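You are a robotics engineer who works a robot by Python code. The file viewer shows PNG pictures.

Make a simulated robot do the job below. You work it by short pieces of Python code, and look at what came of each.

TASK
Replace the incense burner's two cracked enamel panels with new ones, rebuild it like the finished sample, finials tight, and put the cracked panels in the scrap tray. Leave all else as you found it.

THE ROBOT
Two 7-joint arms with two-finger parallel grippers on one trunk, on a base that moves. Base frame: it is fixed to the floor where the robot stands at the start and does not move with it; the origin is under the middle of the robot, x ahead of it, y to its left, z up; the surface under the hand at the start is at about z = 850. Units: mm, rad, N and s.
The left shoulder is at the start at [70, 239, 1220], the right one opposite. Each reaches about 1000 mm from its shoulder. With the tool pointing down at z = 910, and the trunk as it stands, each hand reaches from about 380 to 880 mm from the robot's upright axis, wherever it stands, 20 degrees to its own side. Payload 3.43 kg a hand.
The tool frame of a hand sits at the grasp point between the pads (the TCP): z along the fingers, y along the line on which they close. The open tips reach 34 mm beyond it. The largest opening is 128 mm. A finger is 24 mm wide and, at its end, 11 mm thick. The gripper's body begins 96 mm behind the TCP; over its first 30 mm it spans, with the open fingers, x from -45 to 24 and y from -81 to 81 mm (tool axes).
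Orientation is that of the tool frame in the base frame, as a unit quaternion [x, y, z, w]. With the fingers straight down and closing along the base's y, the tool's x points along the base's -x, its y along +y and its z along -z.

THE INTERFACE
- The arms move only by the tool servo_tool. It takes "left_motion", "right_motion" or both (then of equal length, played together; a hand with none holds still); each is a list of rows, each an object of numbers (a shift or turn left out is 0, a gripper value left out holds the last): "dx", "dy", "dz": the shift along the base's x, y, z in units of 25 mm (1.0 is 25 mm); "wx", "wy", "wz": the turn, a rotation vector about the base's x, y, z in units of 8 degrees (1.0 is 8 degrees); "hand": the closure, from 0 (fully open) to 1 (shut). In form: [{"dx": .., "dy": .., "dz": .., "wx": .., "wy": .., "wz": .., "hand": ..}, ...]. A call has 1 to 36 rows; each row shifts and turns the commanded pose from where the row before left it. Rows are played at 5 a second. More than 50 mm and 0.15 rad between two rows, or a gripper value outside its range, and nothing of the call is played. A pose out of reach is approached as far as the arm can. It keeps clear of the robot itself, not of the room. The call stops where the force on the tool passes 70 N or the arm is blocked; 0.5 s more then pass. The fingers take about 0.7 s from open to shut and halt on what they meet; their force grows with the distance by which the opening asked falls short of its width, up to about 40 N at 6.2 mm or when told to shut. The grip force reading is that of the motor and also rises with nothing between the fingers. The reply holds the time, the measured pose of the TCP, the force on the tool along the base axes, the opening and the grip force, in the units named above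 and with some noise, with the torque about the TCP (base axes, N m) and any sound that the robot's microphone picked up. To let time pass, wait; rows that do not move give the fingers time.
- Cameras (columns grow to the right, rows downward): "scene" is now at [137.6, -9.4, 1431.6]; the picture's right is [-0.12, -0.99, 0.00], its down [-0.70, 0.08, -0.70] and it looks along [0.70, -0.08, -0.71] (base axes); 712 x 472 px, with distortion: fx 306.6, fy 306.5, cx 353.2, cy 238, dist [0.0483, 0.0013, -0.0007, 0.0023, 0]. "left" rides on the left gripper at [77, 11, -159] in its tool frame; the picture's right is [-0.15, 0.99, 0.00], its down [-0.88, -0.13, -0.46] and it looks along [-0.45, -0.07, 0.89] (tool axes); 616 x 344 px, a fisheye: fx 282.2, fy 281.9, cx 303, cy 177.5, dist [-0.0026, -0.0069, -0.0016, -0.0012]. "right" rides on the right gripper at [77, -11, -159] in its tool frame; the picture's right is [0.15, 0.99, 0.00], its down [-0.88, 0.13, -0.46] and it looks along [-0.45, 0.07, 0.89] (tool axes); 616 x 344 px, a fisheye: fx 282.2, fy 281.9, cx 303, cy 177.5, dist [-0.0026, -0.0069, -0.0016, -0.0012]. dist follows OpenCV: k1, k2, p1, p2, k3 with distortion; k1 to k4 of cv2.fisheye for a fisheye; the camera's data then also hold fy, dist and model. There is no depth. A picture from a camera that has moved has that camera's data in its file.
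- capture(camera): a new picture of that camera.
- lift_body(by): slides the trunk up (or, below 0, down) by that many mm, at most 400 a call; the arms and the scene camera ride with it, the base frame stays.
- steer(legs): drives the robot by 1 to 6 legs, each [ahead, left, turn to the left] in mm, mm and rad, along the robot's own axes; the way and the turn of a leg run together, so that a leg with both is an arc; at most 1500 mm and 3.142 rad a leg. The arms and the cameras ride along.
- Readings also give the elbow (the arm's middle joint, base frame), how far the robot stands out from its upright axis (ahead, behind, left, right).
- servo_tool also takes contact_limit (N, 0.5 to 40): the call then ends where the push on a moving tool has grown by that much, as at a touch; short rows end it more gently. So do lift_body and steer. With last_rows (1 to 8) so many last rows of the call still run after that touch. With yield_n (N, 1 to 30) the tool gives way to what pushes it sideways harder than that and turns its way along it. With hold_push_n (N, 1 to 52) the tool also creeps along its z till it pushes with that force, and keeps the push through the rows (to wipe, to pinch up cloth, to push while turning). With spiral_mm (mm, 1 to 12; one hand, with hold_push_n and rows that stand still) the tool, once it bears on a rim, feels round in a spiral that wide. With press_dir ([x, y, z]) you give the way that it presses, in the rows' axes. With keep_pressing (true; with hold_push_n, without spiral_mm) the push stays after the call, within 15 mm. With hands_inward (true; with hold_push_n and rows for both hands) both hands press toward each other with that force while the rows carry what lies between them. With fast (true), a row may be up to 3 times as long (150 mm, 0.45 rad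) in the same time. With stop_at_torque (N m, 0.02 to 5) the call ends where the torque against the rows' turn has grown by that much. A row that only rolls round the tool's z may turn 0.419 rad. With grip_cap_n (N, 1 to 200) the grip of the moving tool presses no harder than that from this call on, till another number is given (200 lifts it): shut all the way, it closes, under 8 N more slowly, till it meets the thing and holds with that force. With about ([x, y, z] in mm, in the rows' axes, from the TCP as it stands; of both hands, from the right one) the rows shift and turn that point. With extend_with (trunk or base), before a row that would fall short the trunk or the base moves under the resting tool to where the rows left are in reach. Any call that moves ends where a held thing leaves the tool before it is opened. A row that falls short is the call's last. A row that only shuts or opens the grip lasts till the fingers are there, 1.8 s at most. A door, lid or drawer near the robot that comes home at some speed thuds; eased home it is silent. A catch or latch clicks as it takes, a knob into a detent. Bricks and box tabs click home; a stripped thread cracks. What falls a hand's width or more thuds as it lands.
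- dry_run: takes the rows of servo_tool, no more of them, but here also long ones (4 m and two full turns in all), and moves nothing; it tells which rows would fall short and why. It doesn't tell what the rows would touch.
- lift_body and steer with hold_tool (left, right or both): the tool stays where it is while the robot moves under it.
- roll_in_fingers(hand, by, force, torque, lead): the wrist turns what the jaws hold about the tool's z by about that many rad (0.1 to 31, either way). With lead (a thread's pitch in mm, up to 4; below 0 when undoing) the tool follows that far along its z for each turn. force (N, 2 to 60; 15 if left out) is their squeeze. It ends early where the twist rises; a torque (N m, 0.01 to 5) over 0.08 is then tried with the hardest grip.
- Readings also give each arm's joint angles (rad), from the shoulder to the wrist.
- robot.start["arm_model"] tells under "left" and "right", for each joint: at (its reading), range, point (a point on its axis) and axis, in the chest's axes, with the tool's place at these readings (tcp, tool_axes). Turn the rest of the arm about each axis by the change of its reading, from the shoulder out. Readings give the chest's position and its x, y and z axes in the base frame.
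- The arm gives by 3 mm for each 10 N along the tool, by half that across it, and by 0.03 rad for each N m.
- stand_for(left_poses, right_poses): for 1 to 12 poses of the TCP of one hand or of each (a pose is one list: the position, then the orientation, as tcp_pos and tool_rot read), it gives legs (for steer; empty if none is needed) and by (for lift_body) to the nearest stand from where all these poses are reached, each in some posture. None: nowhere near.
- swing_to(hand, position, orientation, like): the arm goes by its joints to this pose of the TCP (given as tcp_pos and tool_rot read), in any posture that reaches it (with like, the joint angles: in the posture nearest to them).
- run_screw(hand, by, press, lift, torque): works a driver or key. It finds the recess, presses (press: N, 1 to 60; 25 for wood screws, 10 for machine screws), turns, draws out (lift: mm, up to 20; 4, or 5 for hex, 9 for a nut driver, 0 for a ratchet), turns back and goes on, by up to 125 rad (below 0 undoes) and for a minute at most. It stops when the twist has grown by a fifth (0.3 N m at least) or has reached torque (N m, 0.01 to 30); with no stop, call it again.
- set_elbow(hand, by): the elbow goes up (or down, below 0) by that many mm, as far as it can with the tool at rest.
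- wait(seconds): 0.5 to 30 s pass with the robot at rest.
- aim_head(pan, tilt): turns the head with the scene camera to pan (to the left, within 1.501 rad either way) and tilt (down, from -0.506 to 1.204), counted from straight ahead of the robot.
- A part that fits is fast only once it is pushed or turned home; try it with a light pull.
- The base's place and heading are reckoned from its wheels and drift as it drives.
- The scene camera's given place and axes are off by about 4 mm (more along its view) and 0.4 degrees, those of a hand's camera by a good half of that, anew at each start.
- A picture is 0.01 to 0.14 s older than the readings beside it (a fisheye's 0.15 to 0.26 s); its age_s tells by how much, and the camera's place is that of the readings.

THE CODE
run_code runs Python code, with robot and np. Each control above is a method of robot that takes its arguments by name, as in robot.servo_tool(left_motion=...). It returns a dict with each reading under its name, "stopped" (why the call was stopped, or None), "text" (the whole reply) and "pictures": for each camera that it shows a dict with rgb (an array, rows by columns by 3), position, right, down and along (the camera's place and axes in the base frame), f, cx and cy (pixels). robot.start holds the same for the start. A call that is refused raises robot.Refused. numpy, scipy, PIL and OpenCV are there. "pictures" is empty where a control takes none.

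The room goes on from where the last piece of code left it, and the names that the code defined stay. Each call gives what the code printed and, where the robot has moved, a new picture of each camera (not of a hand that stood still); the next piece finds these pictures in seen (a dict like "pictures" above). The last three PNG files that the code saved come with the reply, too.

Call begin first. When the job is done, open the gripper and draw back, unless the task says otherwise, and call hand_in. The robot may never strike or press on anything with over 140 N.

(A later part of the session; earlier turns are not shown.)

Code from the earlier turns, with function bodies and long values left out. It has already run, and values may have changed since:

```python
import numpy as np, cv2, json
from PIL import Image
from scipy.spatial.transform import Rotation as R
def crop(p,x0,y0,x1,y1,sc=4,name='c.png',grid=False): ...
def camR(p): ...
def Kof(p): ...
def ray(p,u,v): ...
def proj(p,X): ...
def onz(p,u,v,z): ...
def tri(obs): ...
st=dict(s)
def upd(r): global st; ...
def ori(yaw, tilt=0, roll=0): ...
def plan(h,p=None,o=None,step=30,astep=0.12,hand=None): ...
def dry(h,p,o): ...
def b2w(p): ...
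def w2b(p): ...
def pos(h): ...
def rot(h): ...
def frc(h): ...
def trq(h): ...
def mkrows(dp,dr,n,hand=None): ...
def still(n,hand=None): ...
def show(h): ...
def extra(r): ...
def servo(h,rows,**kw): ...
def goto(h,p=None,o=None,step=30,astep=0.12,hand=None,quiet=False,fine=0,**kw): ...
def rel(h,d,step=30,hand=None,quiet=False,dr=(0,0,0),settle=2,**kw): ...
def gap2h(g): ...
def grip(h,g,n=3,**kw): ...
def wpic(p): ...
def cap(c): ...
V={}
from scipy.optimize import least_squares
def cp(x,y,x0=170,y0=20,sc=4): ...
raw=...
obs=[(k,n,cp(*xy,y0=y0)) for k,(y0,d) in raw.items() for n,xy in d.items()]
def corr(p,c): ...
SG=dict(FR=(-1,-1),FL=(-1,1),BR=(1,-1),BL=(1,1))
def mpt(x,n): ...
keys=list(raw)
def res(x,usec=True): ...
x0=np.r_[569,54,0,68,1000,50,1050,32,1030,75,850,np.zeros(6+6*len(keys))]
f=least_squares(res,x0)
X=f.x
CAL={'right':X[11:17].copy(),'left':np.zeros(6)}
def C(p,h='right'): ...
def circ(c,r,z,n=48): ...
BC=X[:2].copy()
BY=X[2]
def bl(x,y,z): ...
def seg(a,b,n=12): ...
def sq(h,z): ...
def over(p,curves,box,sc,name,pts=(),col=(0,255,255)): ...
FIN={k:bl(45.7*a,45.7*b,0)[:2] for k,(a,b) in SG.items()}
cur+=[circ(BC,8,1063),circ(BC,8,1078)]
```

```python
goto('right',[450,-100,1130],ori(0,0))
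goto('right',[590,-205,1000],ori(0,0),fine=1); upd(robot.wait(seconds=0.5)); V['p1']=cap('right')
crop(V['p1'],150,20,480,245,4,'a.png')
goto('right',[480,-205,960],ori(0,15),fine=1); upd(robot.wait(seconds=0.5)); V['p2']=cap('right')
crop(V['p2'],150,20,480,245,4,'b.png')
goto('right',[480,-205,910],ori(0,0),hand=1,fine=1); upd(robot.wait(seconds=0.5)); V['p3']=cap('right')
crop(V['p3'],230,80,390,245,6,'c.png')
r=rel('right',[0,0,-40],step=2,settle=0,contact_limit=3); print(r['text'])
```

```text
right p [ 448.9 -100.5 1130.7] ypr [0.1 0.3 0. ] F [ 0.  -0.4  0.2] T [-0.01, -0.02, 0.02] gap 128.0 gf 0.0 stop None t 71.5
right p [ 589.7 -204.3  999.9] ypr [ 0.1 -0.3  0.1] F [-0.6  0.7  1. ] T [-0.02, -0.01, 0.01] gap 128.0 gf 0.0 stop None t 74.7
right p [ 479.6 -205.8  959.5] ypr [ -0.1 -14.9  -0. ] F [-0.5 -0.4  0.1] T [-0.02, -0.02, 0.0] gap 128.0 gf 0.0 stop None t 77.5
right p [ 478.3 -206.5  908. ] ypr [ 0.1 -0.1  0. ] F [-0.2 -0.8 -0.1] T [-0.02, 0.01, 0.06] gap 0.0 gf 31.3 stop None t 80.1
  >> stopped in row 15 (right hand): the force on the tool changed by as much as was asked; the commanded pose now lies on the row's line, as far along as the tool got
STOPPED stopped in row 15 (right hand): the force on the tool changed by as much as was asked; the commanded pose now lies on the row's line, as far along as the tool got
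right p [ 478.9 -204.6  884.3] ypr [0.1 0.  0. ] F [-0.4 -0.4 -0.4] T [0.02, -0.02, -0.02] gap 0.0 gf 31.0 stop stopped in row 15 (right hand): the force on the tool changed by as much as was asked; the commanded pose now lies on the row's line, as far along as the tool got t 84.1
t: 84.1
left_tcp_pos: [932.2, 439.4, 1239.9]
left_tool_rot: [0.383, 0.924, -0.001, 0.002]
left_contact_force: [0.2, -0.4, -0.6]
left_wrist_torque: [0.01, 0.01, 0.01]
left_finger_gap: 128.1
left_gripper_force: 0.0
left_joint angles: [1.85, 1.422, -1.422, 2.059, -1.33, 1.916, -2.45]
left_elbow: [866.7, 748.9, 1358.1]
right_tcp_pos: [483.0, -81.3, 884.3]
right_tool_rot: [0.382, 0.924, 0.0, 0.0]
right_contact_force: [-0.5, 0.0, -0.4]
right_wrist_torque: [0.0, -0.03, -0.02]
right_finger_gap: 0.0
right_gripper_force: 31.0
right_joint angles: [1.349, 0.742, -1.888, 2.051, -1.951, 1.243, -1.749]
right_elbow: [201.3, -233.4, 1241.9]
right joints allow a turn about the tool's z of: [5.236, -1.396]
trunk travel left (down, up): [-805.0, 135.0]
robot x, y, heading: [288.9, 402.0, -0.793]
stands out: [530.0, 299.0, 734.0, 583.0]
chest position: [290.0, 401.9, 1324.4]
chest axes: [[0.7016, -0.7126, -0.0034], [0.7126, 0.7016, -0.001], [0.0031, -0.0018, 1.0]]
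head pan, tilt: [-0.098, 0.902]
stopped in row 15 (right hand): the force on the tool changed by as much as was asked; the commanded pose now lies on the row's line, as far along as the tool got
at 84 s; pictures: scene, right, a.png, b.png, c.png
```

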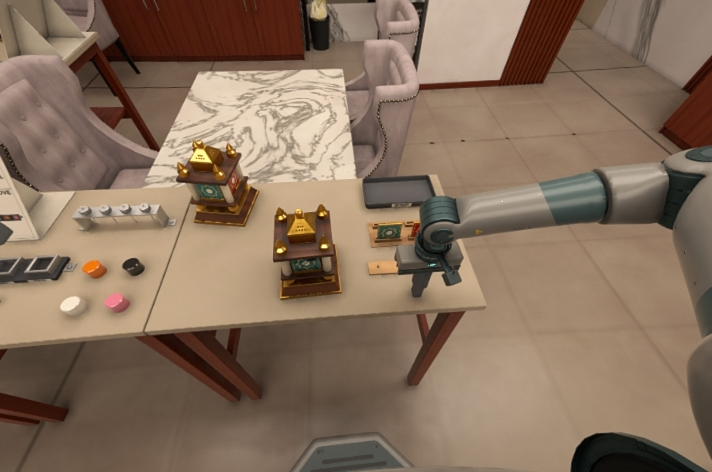

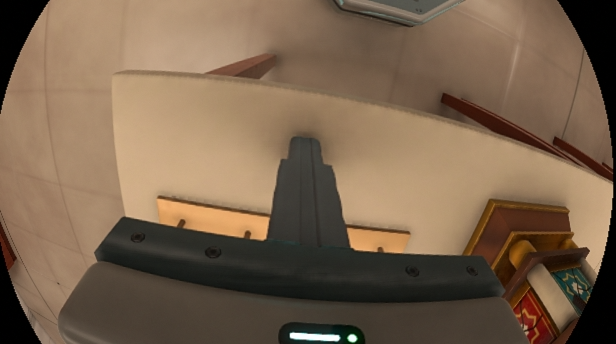

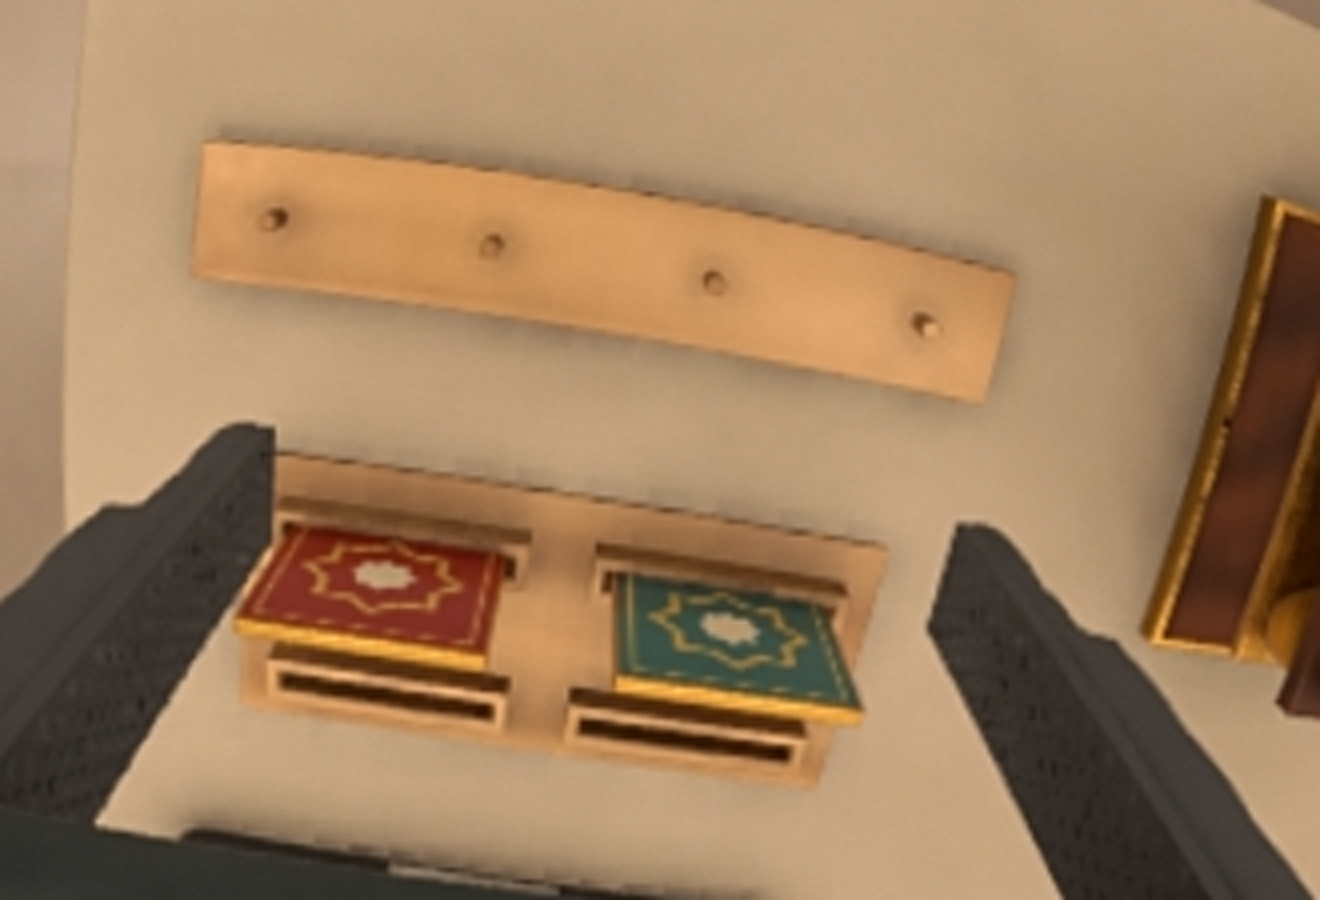

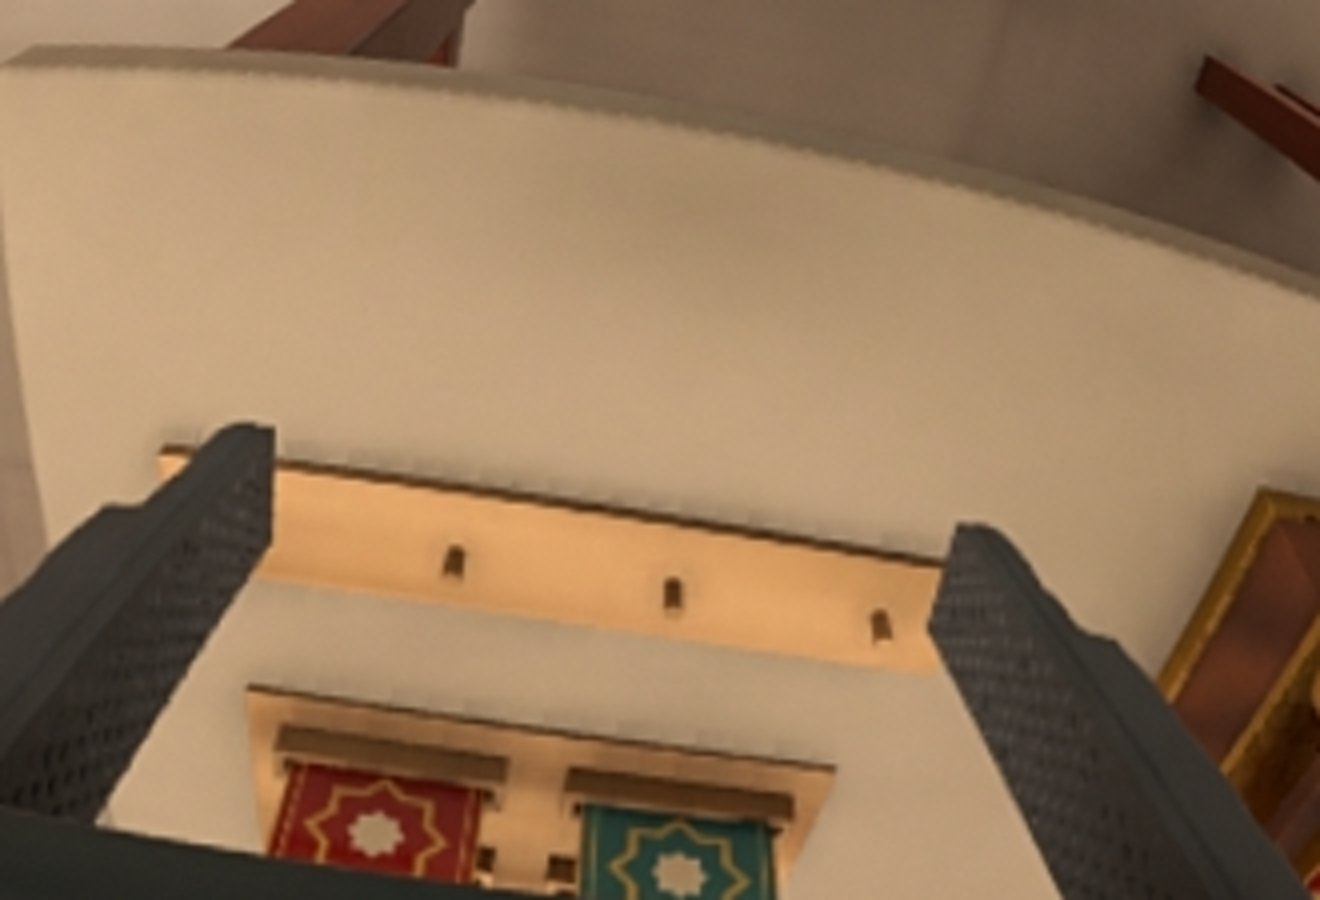

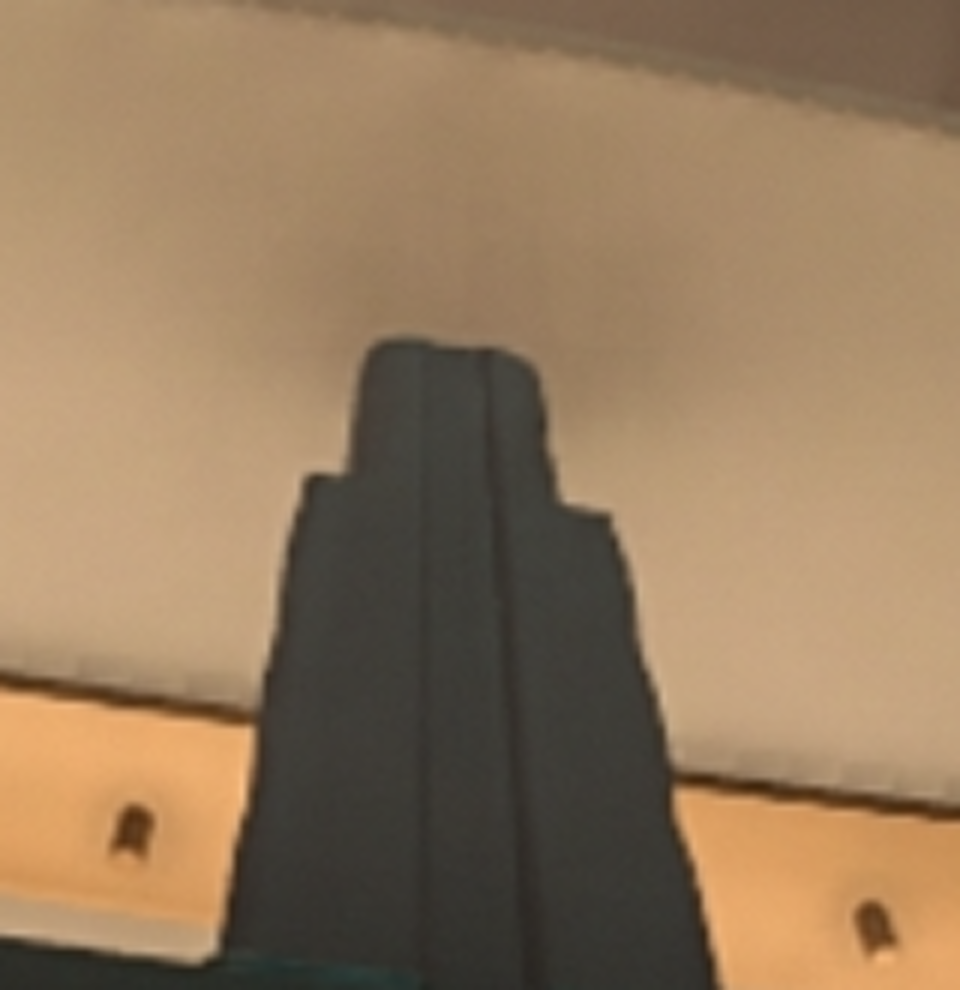

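```python
rel('right',[0,0,30])
goto('right',[520,-220,1010],ori(0,0),hand=0)
goto('right',[595,-235,1000],ori(-90,0),fine=1); upd(robot.wait(seconds=0.5)); V['p4']=cap('right')
crop(V['p4'],170,0,470,245,4,'a.png')
goto('right',[600,-205,1000],ori(-180,0),fine=1); upd(robot.wait(seconds=0.5)); V['p5']=cap('right')
crop(V['p5'],150,0,480,245,4,'b.png')
```

```text
right p [ 481.1 -204.8  915.1] ypr [0.4 0.  0.1] F [-1.1  0.3  0.3] T [0.01, 0.04, -0.02] gap 0.0 gf 31.4 stop None t 84.9
right p [ 518.8 -220.3 1009.4] ypr [ 0.1  0.1 -0. ] F [ 0.2 -0.1  0.7] T [-0.01, -0.04, -0.02] gap 127.6 gf 0.1 stop None t 86.4
right p [ 596.3 -234.1  999. ] ypr [-90.1   0.2   0.2] F [-0.4  0.1  0.2] T [0.04, -0.03, -0.05] gap 127.6 gf 0.2 stop None t 90.6
right p [ 599.7 -204.7  999.2] ypr [179.7   0.1  -0. ] F [-0.6  0.3  0.5] T [0.0, 0.0, -0.02] gap 127.6 gf 0.0 stop None t 95.2
at 96 s; pictures: scene, right, a.png, b.png
```

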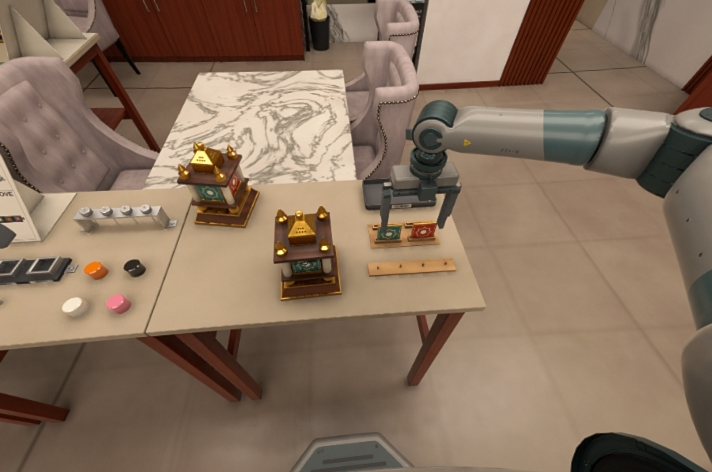

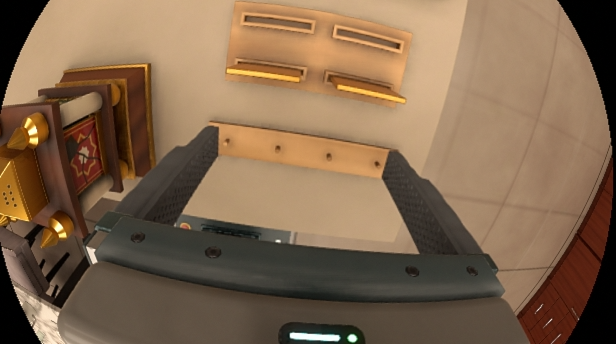

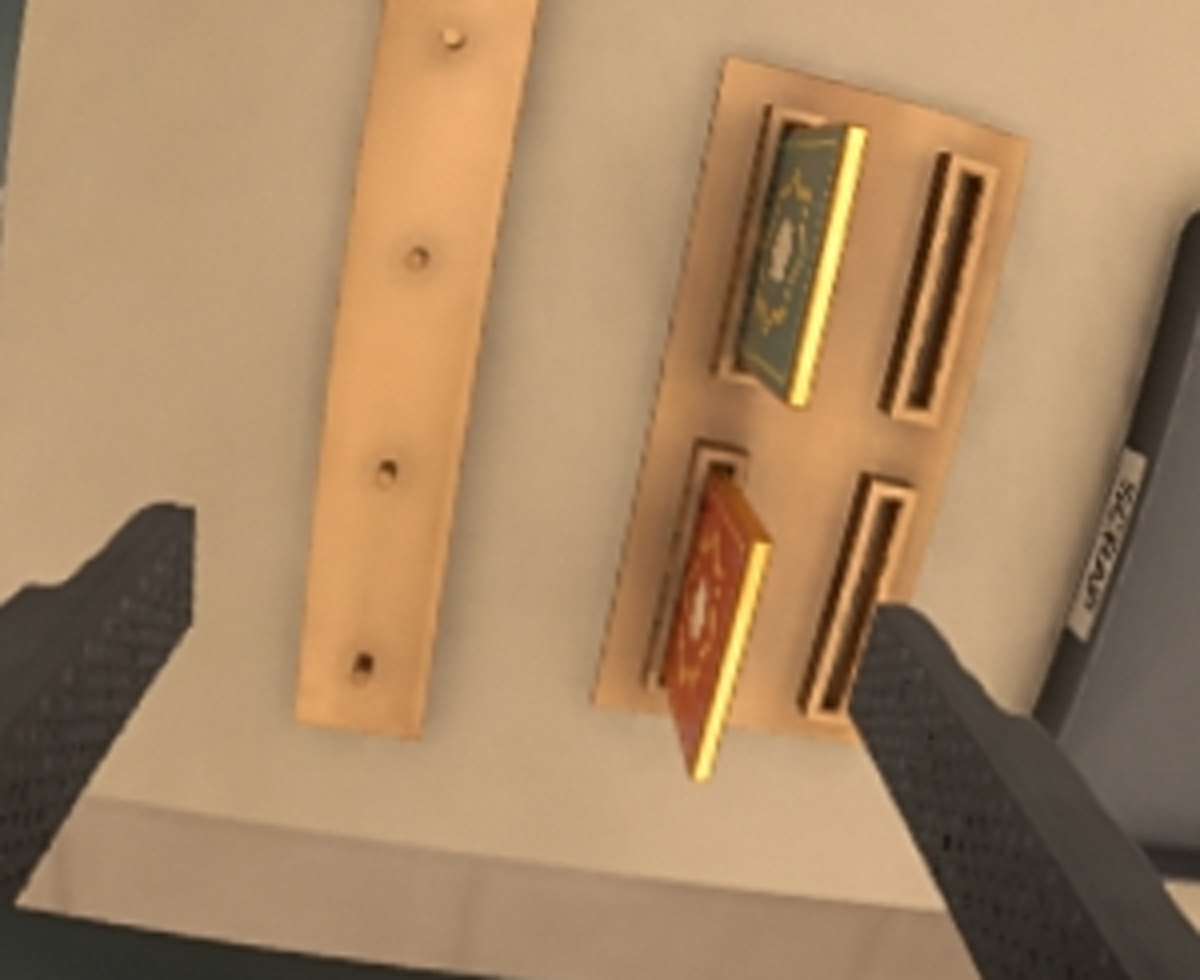

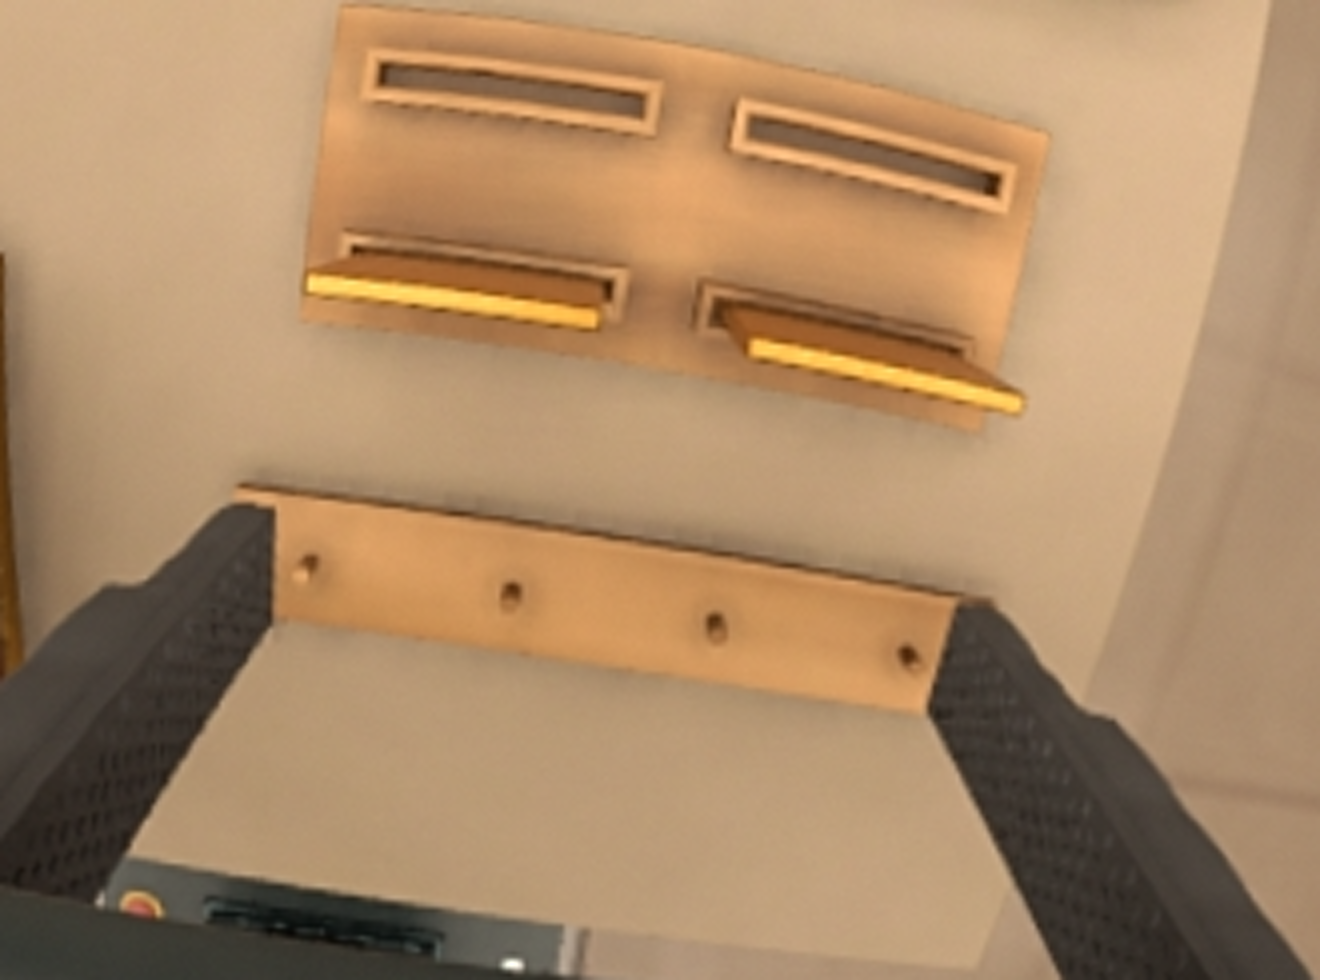

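```python
raw2={
'p1':((150,20),dict(P4=(270,221),P3=(490,247),P2=(714,284),P1=(931,328),oFR=(204,142),oFL=(1017,274),oBR=(192,275),oBL=(983,405),Rr=(235,626),Rl=(485,663),Gr=(615,684),Gl=(862,717),kFL=(887,549),kBL=(818,787),kBR=(242,707))),
'p2':((150,20),dict(P3=(453,577),P2=(673,611),P1=(883,643),oFR=(160,455),kFR=(248,692),kFL=(835,772))),
'p4':((170,0),dict(P1=(452,37),P2=(416,258),P3=(385,475),P4=(362,674),oFR=(297,722),oBR=(421,739),Gl=(857,127),Gr=(797,406),Rl=(762,543),Rr=(701,781),kFL=(727,55),kBL=(1028,140),kFR=(592,703))),
'p5':((150,0),dict(P1=(303,575),P2=(510,603),P3=(716,635),P4=(914,666),Gl=(308,283),Gr=(599,319),Rl=(750,347),Rr=(1023,405),kBL=(341,5),kBR=(1051,133),kFL=(301,320),kFR=(980,432)))}
obs2=[(k,n,cp(*xy,x0=o[0],y0=o[1])) for k,(o,d) in raw2.items() for n,xy in d.items()]
names=sorted({n for _,n,_ in obs2 if sum(m==n for _,m,_ in obs2)>1})
obs2=[o for o in obs2 if o[1] in names]
P0={n:tri([(C(V[k]),*uv) for k,m,uv in obs2 if m==n])[0] for n in names}
keys2=keys+list(raw2); nk=len(keys2)
def res2(x):
    c=x[11:17]; o=[]
    P={k:corr(corr(V[k],c),x[17+6*i:23+6*i]) for i,k in enumerate(keys2)}
    pts=x[17+6*nk:].reshape(-1,3)
    for k,n,uv in obs: o+=list((proj(P[k],mpt(x,n))[0]-uv)/0.35)
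    for k,n,uv in obs2: o+=list((proj(P[k],pts[names.index(n)])[0]-uv)/0.35)
    o+=list(c[:3]/2)+list(c[3:]/4)
    o+=list(x[17:17+6*nk]/np.tile([.3,.3,.3,1,1,1],nk))
    return np.array(o)
f=least_squares(res2,np.r_[X[:17],np.zeros(6*nk),np.ravel([P0[n] for n in names])]); X2=f.x
np.set_printoptions(precision=2)
print(X2[:17]); print(X2[17:17+6*nk].reshape(-1,6)); print(np.sqrt(np.mean((f.fun[:2*len(obs+obs2)]*.35)**2)))
print(np.sqrt(np.diag(np.linalg.inv(f.jac.T@f.jac)))[:17])
np.set_printoptions(precision=1)
PT=dict(zip(names,X2[17+6*nk:].reshape(-1,3)))
for n in names: print(n,PT[n])
```

```text
[ 568.89   55.65    1.42   63.48 1005.24   45.74 1048.29   28.61 1039.53
   73.77  863.56   -1.53   -1.85   -2.69    6.72   -4.94    0.86]
[[ 0.26  0.11 -0.2   0.56 -1.51  0.41]
 [-0.08 -0.34 -0.22 -0.87  0.09  0.21]
 [ 0.23 -0.35  0.05 -1.15 -0.61 -0.56]
 [ 0.14  0.19  0.08  0.73 -0.41 -0.45]
 [ 0.08 -0.11  0.18 -0.56 -0.3  -0.26]
 [-0.35  0.2   0.03  0.98  1.14  0.44]
 [-0.2   0.26  0.01  1.23  0.89 -0.13]
 [-0.12  0.17 -0.01  0.32  0.45  0.17]
 [ 0.15  0.13 -0.22  0.47 -0.53  0.21]
 [-0.22 -0.14  0.21 -0.53  0.75  0.17]
 [ 0.08 -0.15  0.01 -0.76 -0.27 -0.19]]
0.24813341688048055
[0.18 0.18 0.14 0.24 1.   0.18 1.09 0.12 1.08 0.4  2.09 0.4  0.77 1.7
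 1.46 1.4  2.06]
Gl [ 647.9 -133.5  923.4]
Gr [ 647.2 -196.2  923.8]
P1 [ 558.4 -123.8  867.9]
P2 [ 557.4 -183.2  867.1]
P3 [ 556.1 -242.4  866.8]
P4 [ 555.2 -302.3  866.9]
Rl [ 646.2 -228.3  923.9]
Rr [ 645.4 -291.   924. ]
kBL [ 717.1 -116.7  854.6]
kBR [ 714.5 -309.9  855.4]
kFL [ 628.8 -115.5  854.3]
kFR [ 625.1 -308.1  854.7]
oBR [ 574.3 -328.1  854.5]
oFR [ 535.5 -326.4  856.1]
at 96 s; pictures: none, as the robot has not moved
```

```python
X=X2; CAL['right']=X[11:17].copy(); BC=X[:2].copy(); BY=X[2]
FIN={k:bl(45.7*a,45.7*b,0)[:2] for k,(a,b) in SG.items()}
goto('right',[580,-205,1150],ori(-90,0))
goto('right',[BC[0],BC[1],1150],ori(BY,0),hand=gap2h(40),fine=1)
goto('right',[BC[0],BC[1],1098],ori(BY,0),step=15,fine=2,contact_limit=5)
upd(robot.wait(seconds=0.5)); show('right'); V['k']=cap('right')
crop(V['k'],230,80,390,245,6,'a.png')
```

```text
right p [ 581.8 -203.2 1150.6] ypr [-90.    0.1   0.1] F [ 0.3  0.4 -0.3] T [0.0, -0.01, -0.03] gap 127.6 gf 0.0 stop None t 99.1
right p [ 568.4   56.9 1148.8] ypr [ 1.5  0.1 -0.1] F [ 0.3 -0.3 -0.5] T [-0.01, -0.02, 0.01] gap 39.9 gf 0.0 stop None t 103.5
right p [ 569.2   54.6 1098.4] ypr [1.3 0.1 0.3] F [0. 0. 0.] T [-0.03, 0.01, 0.0] gap 39.9 gf 0.0 stop None t 107.8
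right p [ 569.3   54.8 1098.3] ypr [1.3 0.1 0.3] F [-0.3  0.3  0. ] T [0.0, -0.03, 0.0] gap 39.9 gf 0.1 stop None t 108.3
at 108 s; pictures: scene, right, a.png
```

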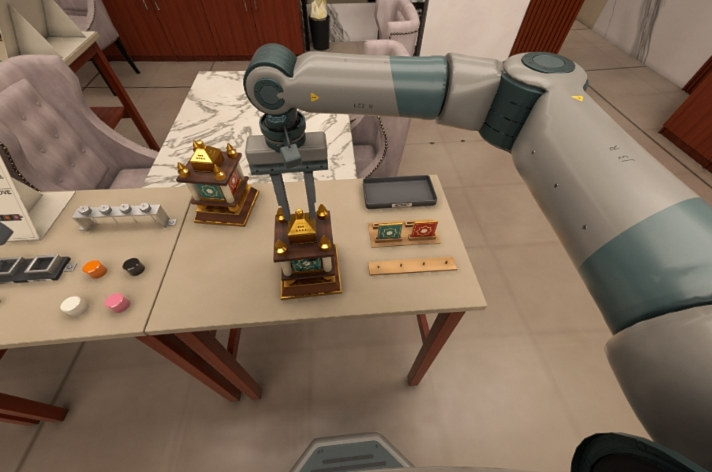

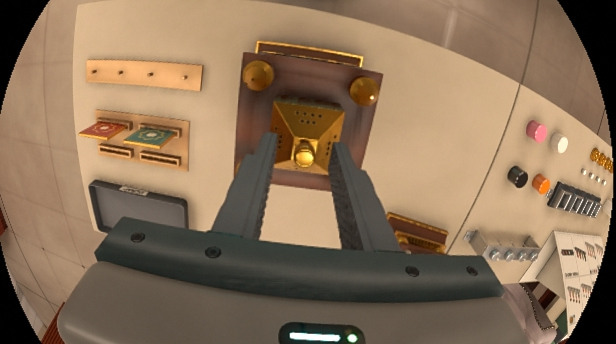

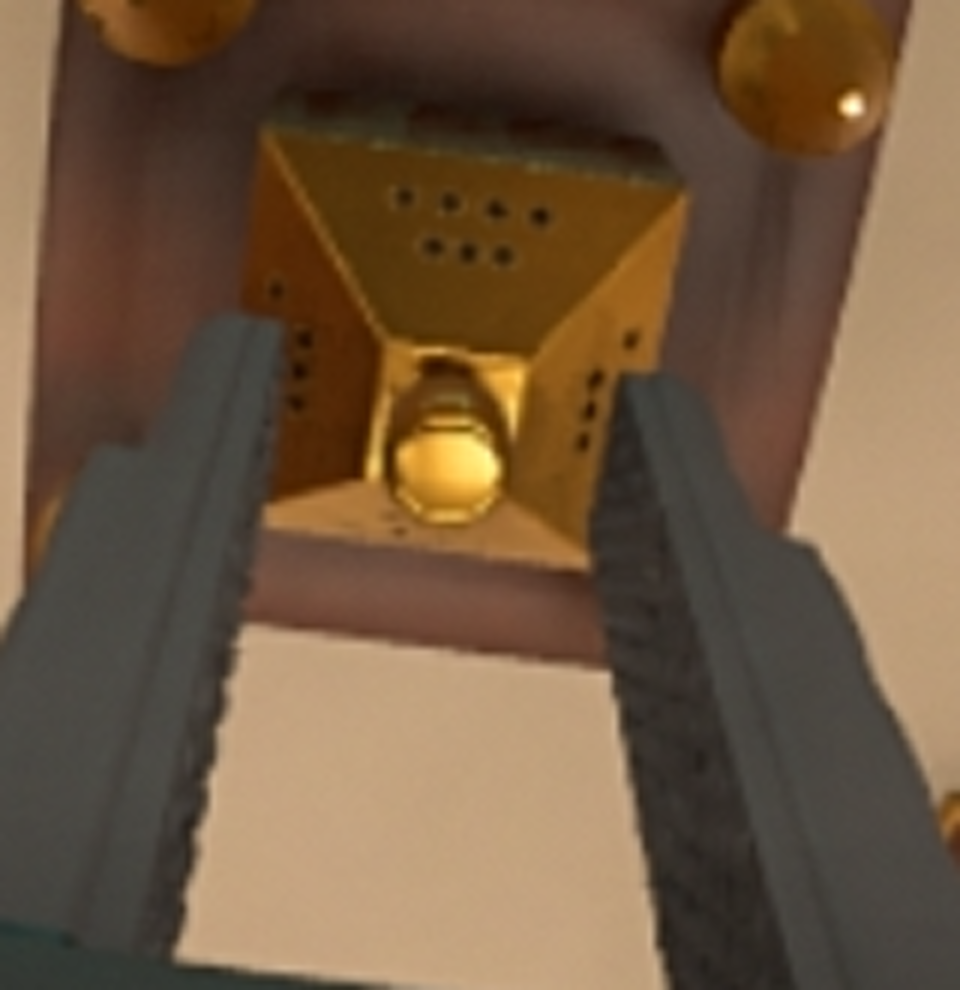

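```python
grip('right',0,n=6,grip_cap_n=20)
upd(robot.wait(seconds=1)); show('right'); print(st['right_mean force'] if 'right_mean force' in st else None)
LID0=(pos('right').copy(),rot('right'))
r=rel('right',[0,0,8],step=1,contact_limit=5)
upd(robot.wait(seconds=1)); show('right')
V['k2']=cap('right')
crop(V['k2'],230,30,390,195,6,'a.png')
crop(cap('scene'),260,180,360,305,8,'b.png')
```

```text
right p [ 571.1   55.7 1098.4] ypr [ 1.5  0.1 -0. ] F [ 0.  -0.1  0.4] T [0.04, -0.04, 0.01] gap 14.8 gf 20.3 stop None t 110.6
right p [ 571.1   55.7 1098.4] ypr [ 1.5  0.1 -0. ] F [ 0.2 -0.5 -0.2] T [-0.0, 0.01, 0.0] gap 14.8 gf 20.2 stop None t 111.6
[-0.02, -0.3, 0.29]
right p [ 570.3   53.4 1107. ] ypr [ 1.5  0.1 -0. ] F [ 1.   0.  -0.5] T [0.01, 0.0, 0.02] gap 14.8 gf 20.7 stop None t 113.8
right p [ 570.4   53.3 1106.9] ypr [ 1.5  0.1 -0. ] F [ 0.4 -0.2 -0.1] T [-0.01, 0.01, 0.05] gap 14.8 gf 20.4 stop None t 114.8
at 115 s; pictures: scene, right, a.png, b.png
```

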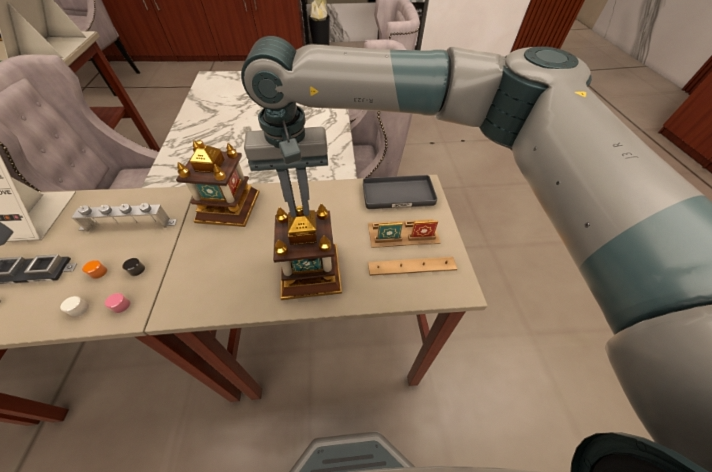

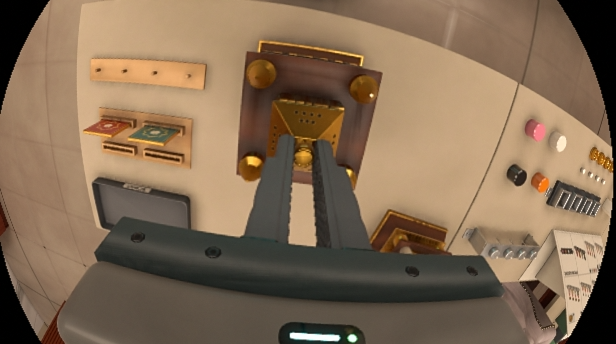

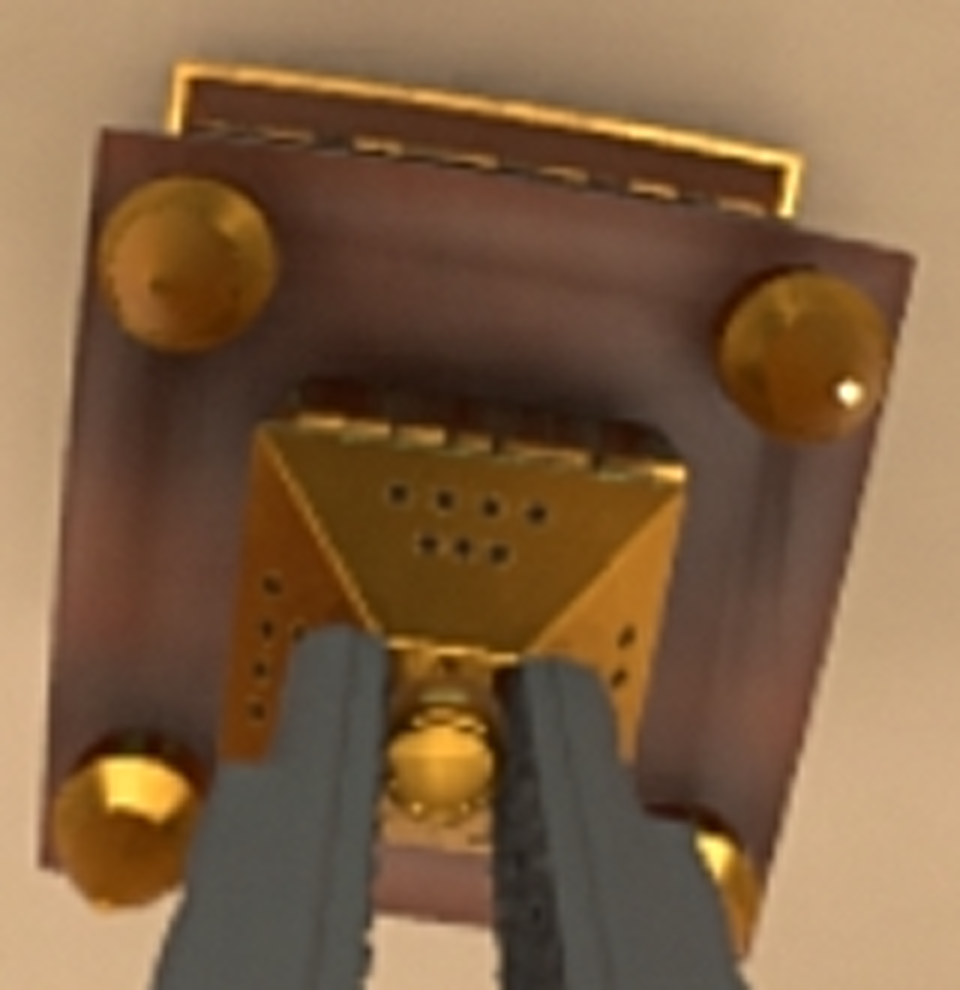

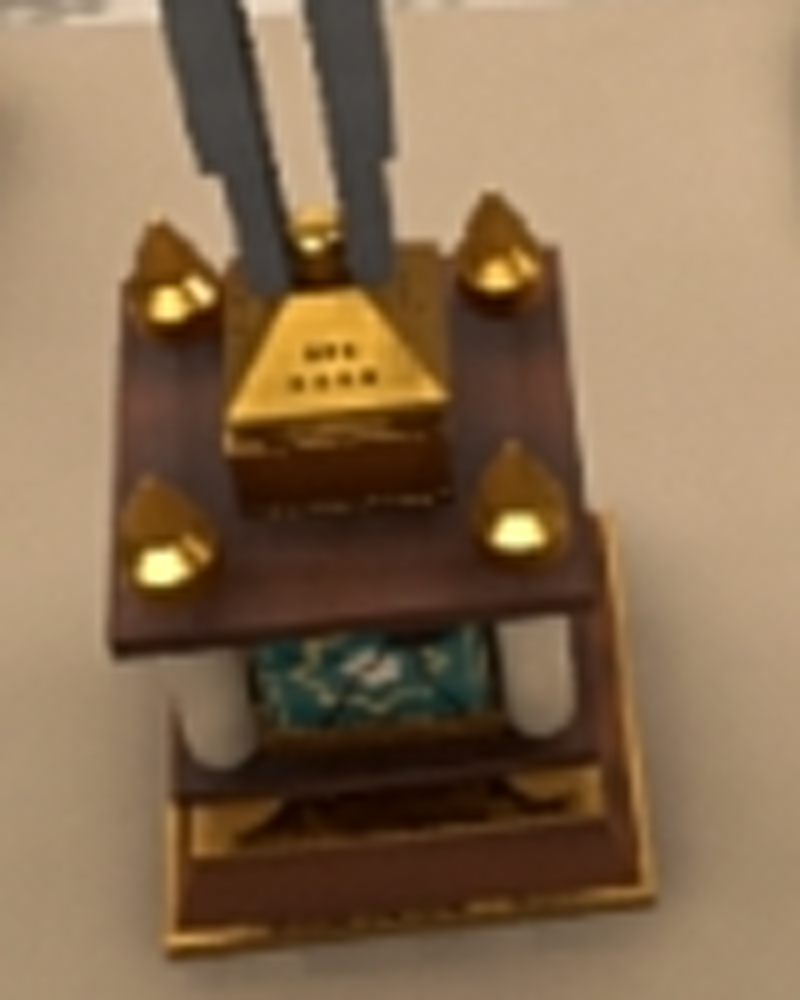

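```python
r=rel('right',[0,0,50],step=5,contact_limit=6)
goto('left',[500,330,1080],ori(-70,45))
upd(robot.wait(seconds=0.5))
V['l1']=cap('left'); print(proj(V['l1'],[569,55,1090]))
u,v=proj(V['l1'],[569,55,1040])[0].astype(int)
crop(V['l1'],max(u-80,0),max(v-80,0),u+80,v+80,6,'a.png')
crop(cap('scene'),250,160,360,305,7,'b.png')
```

```text
right p [ 571.1   54.7 1156.1] ypr [ 1.6  0.1 -0. ] F [ 0.3  1.  -1.3] T [0.01, -0.01, 0.01] gap 14.8 gf 20.1 stop None t 117.4
  >> left hand out of reach, approached as far as the arm can: row 6 (row 6: joint 7 at its end (1 is at the shoulder); short by 5.0 mm and 0.035 rad)
left p [ 465.5  405.8 1164.4] ypr [-30.5 -21.6  -7.6] F [0.9 0.8 0.2] T [-0.05, 0.01, 0.01] gap 128.1 gf 0.1 stop None t 119.5
[[197.9 249.9]]
at 120 s; pictures: scene, right, left, a.png, b.png
```

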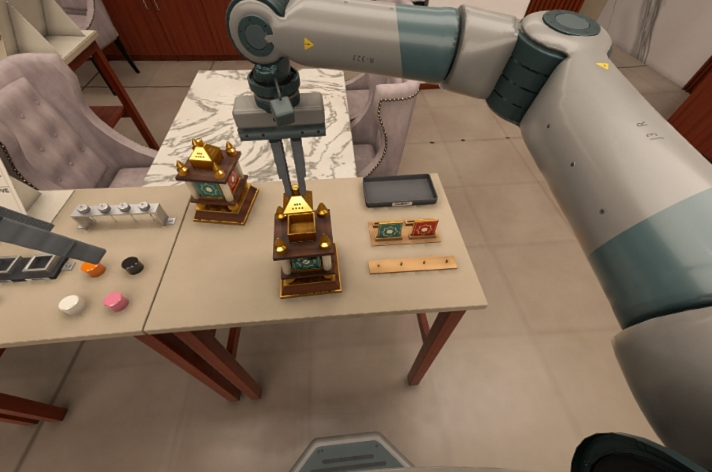

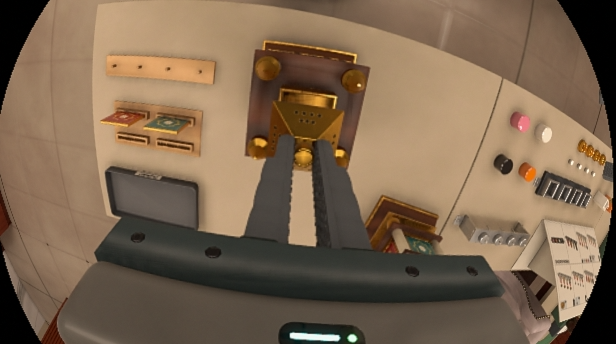

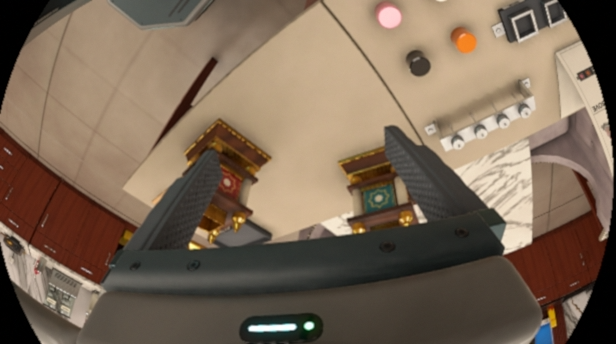

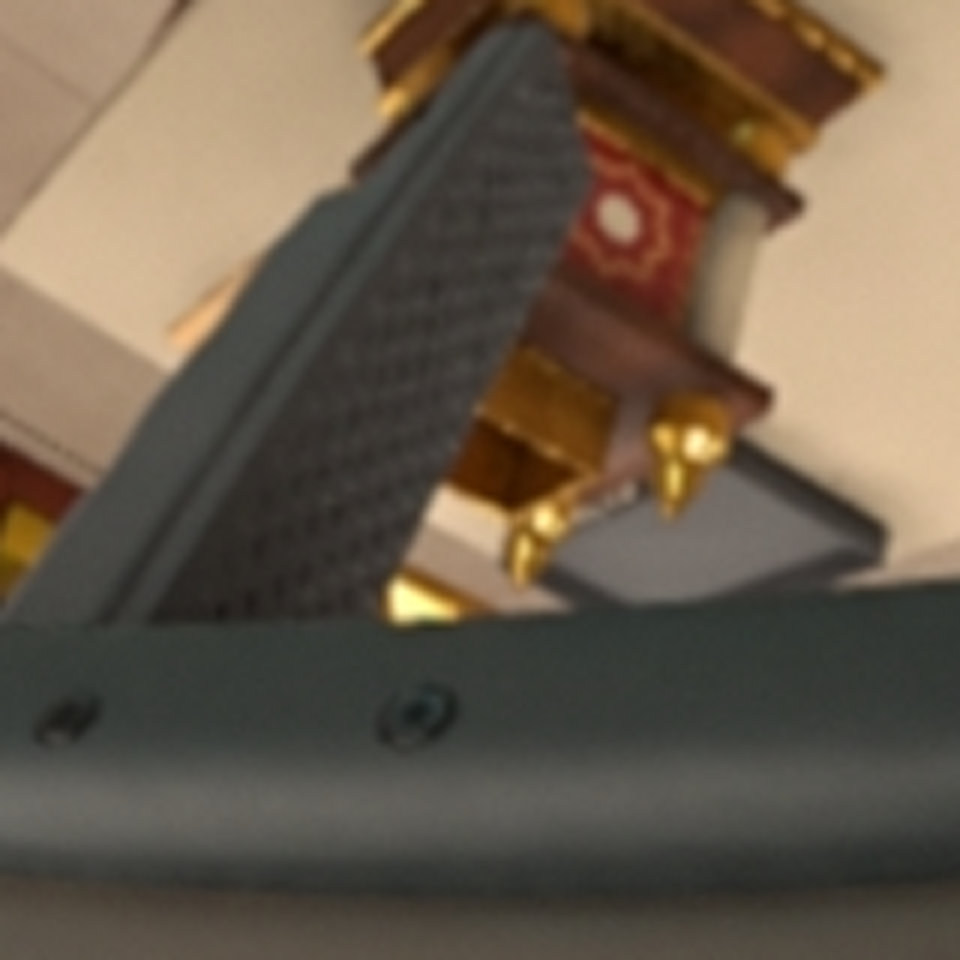

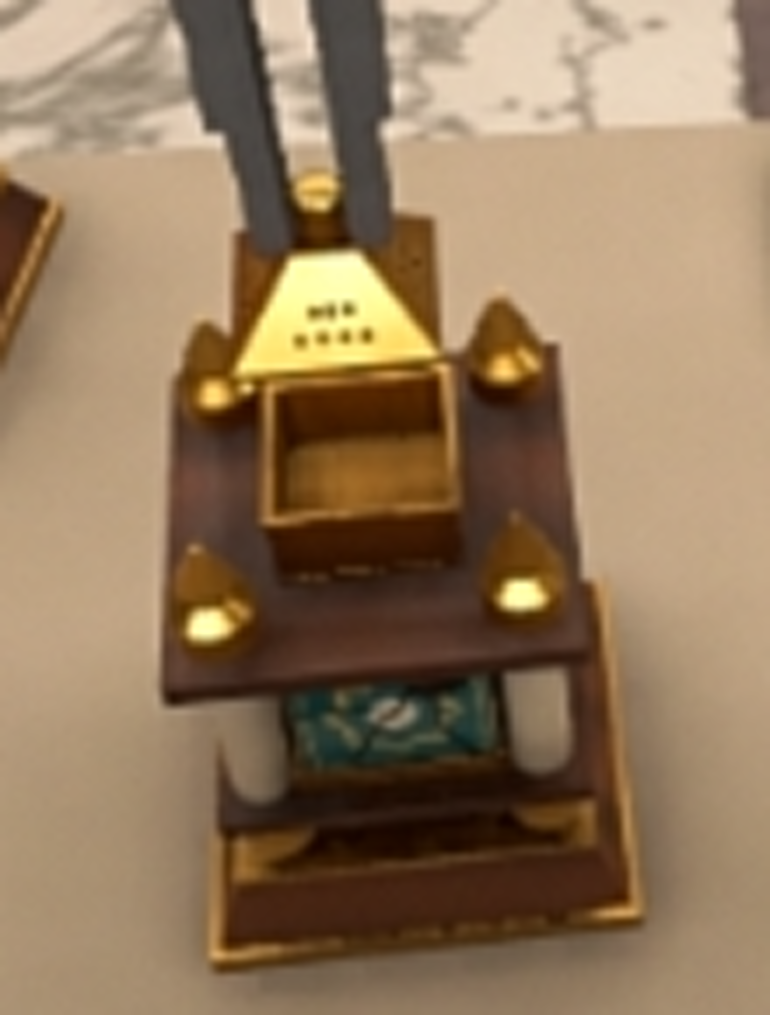

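```python
goto('left',[450,420,1230],ori(0,0))
Sx=cap('scene')
for n,(u,v) in dict(sFL=(193,220),sFR=(243,223),sBR=(258,188),tblBL=(189,185),tblBR=(438,174),tblFL=(143,333),tblFR=(486,305),b1=(279,298),b2=(342,292)).items(): print(n,onz(Sx,u,v,853))
for n,(u,v) in dict(tFL=(363,204),tFR=(438,201),tBL=(362,178),tBR=(430,175)).items(): print(n,onz(Sx,u,v,868))
```

```text
left p [ 449.8  421.9 1230.4] ypr [-0.   0.1 -0.1] F [0.5 0.1 0.2] T [-0.03, -0.0, 0.02] gap 128.1 gf 0.1 stop None t 122.2
sFL [762.5 386.4 853. ]
sFR [736.7 244.2 853. ]
sBR [880.5 213.8 853. ]
tblBL [914.6 429.1 853. ]
tblBR [ 886.7 -370.1  853. ]
tblFL [434.5 421.5 853. ]
tblFR [ 418.5 -352.6  853. ]
b1 [486.2 131.9 853. ]
b2 [486.2 -19.6 853. ]
tFL [ 762.3 -105.7  868. ]
tFR [ 750.8 -329.   868. ]
tBL [ 877.2 -116.8  868. ]
tBR [ 867.8 -335.4  868. ]
at 122 s; pictures: scene, left
```

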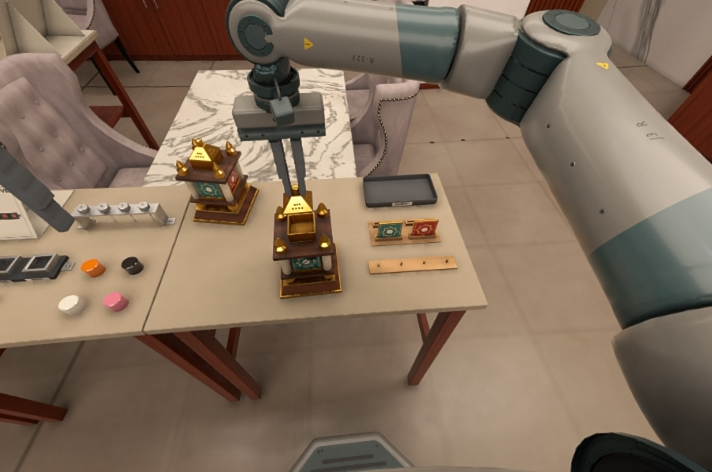

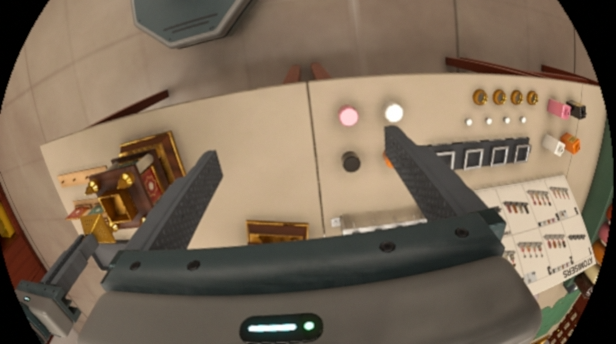

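```python
goto('right',[485,-170,1156],ori(BY,0),step=20)
goto('right',[485,-170,945],ori(BY,0),step=20,fine=1)
r=rel('right',[0,0,-40],step=1.5,settle=0,contact_limit=2.5)
upd(robot.wait(seconds=0.5)); show('right')
```

```text
right p [ 484.  -169.1 1155.9] ypr [1.5 0.1 0.1] F [-0.4 -0.3 -0.9] T [-0.04, 0.01, 0.02] gap 14.8 gf 20.3 stop None t 125.5
right p [ 485.1 -170.2  944.9] ypr [ 1.5 -0.2  0.3] F [-0.6  0.5  0. ] T [0.04, 0.02, -0.01] gap 14.8 gf 20.0 stop None t 129.0
  >> stopped in row 20 (right hand): the force on the tool changed by as much as was asked; the commanded pose now lies on the row's line, as far along as the tool got
STOPPED stopped in row 20 (right hand): the force on the tool changed by as much as was asked; the commanded pose now lies on the row's line, as far along as the tool got
right p [ 485.1 -169.3  919.4] ypr [ 1.5 -0.2  0.3] F [-1.5 -0.5  0.2] T [-0.02, 0.01, -0.02] gap 14.8 gf 20.3 stop stopped in row 20 (right hand): the force on the tool changed by as much as was asked; the commanded pose now lies on the row's line, as far along as the tool got t 133.5
right p [ 484.9 -169.4  919.4] ypr [ 1.4 -0.2  0.3] F [ 0.1  0.5 -0.4] T [-0.0, 0.01, 0.01] gap 14.8 gf 20.1 stop None t 134.0
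at 134 s; pictures: scene, right
```

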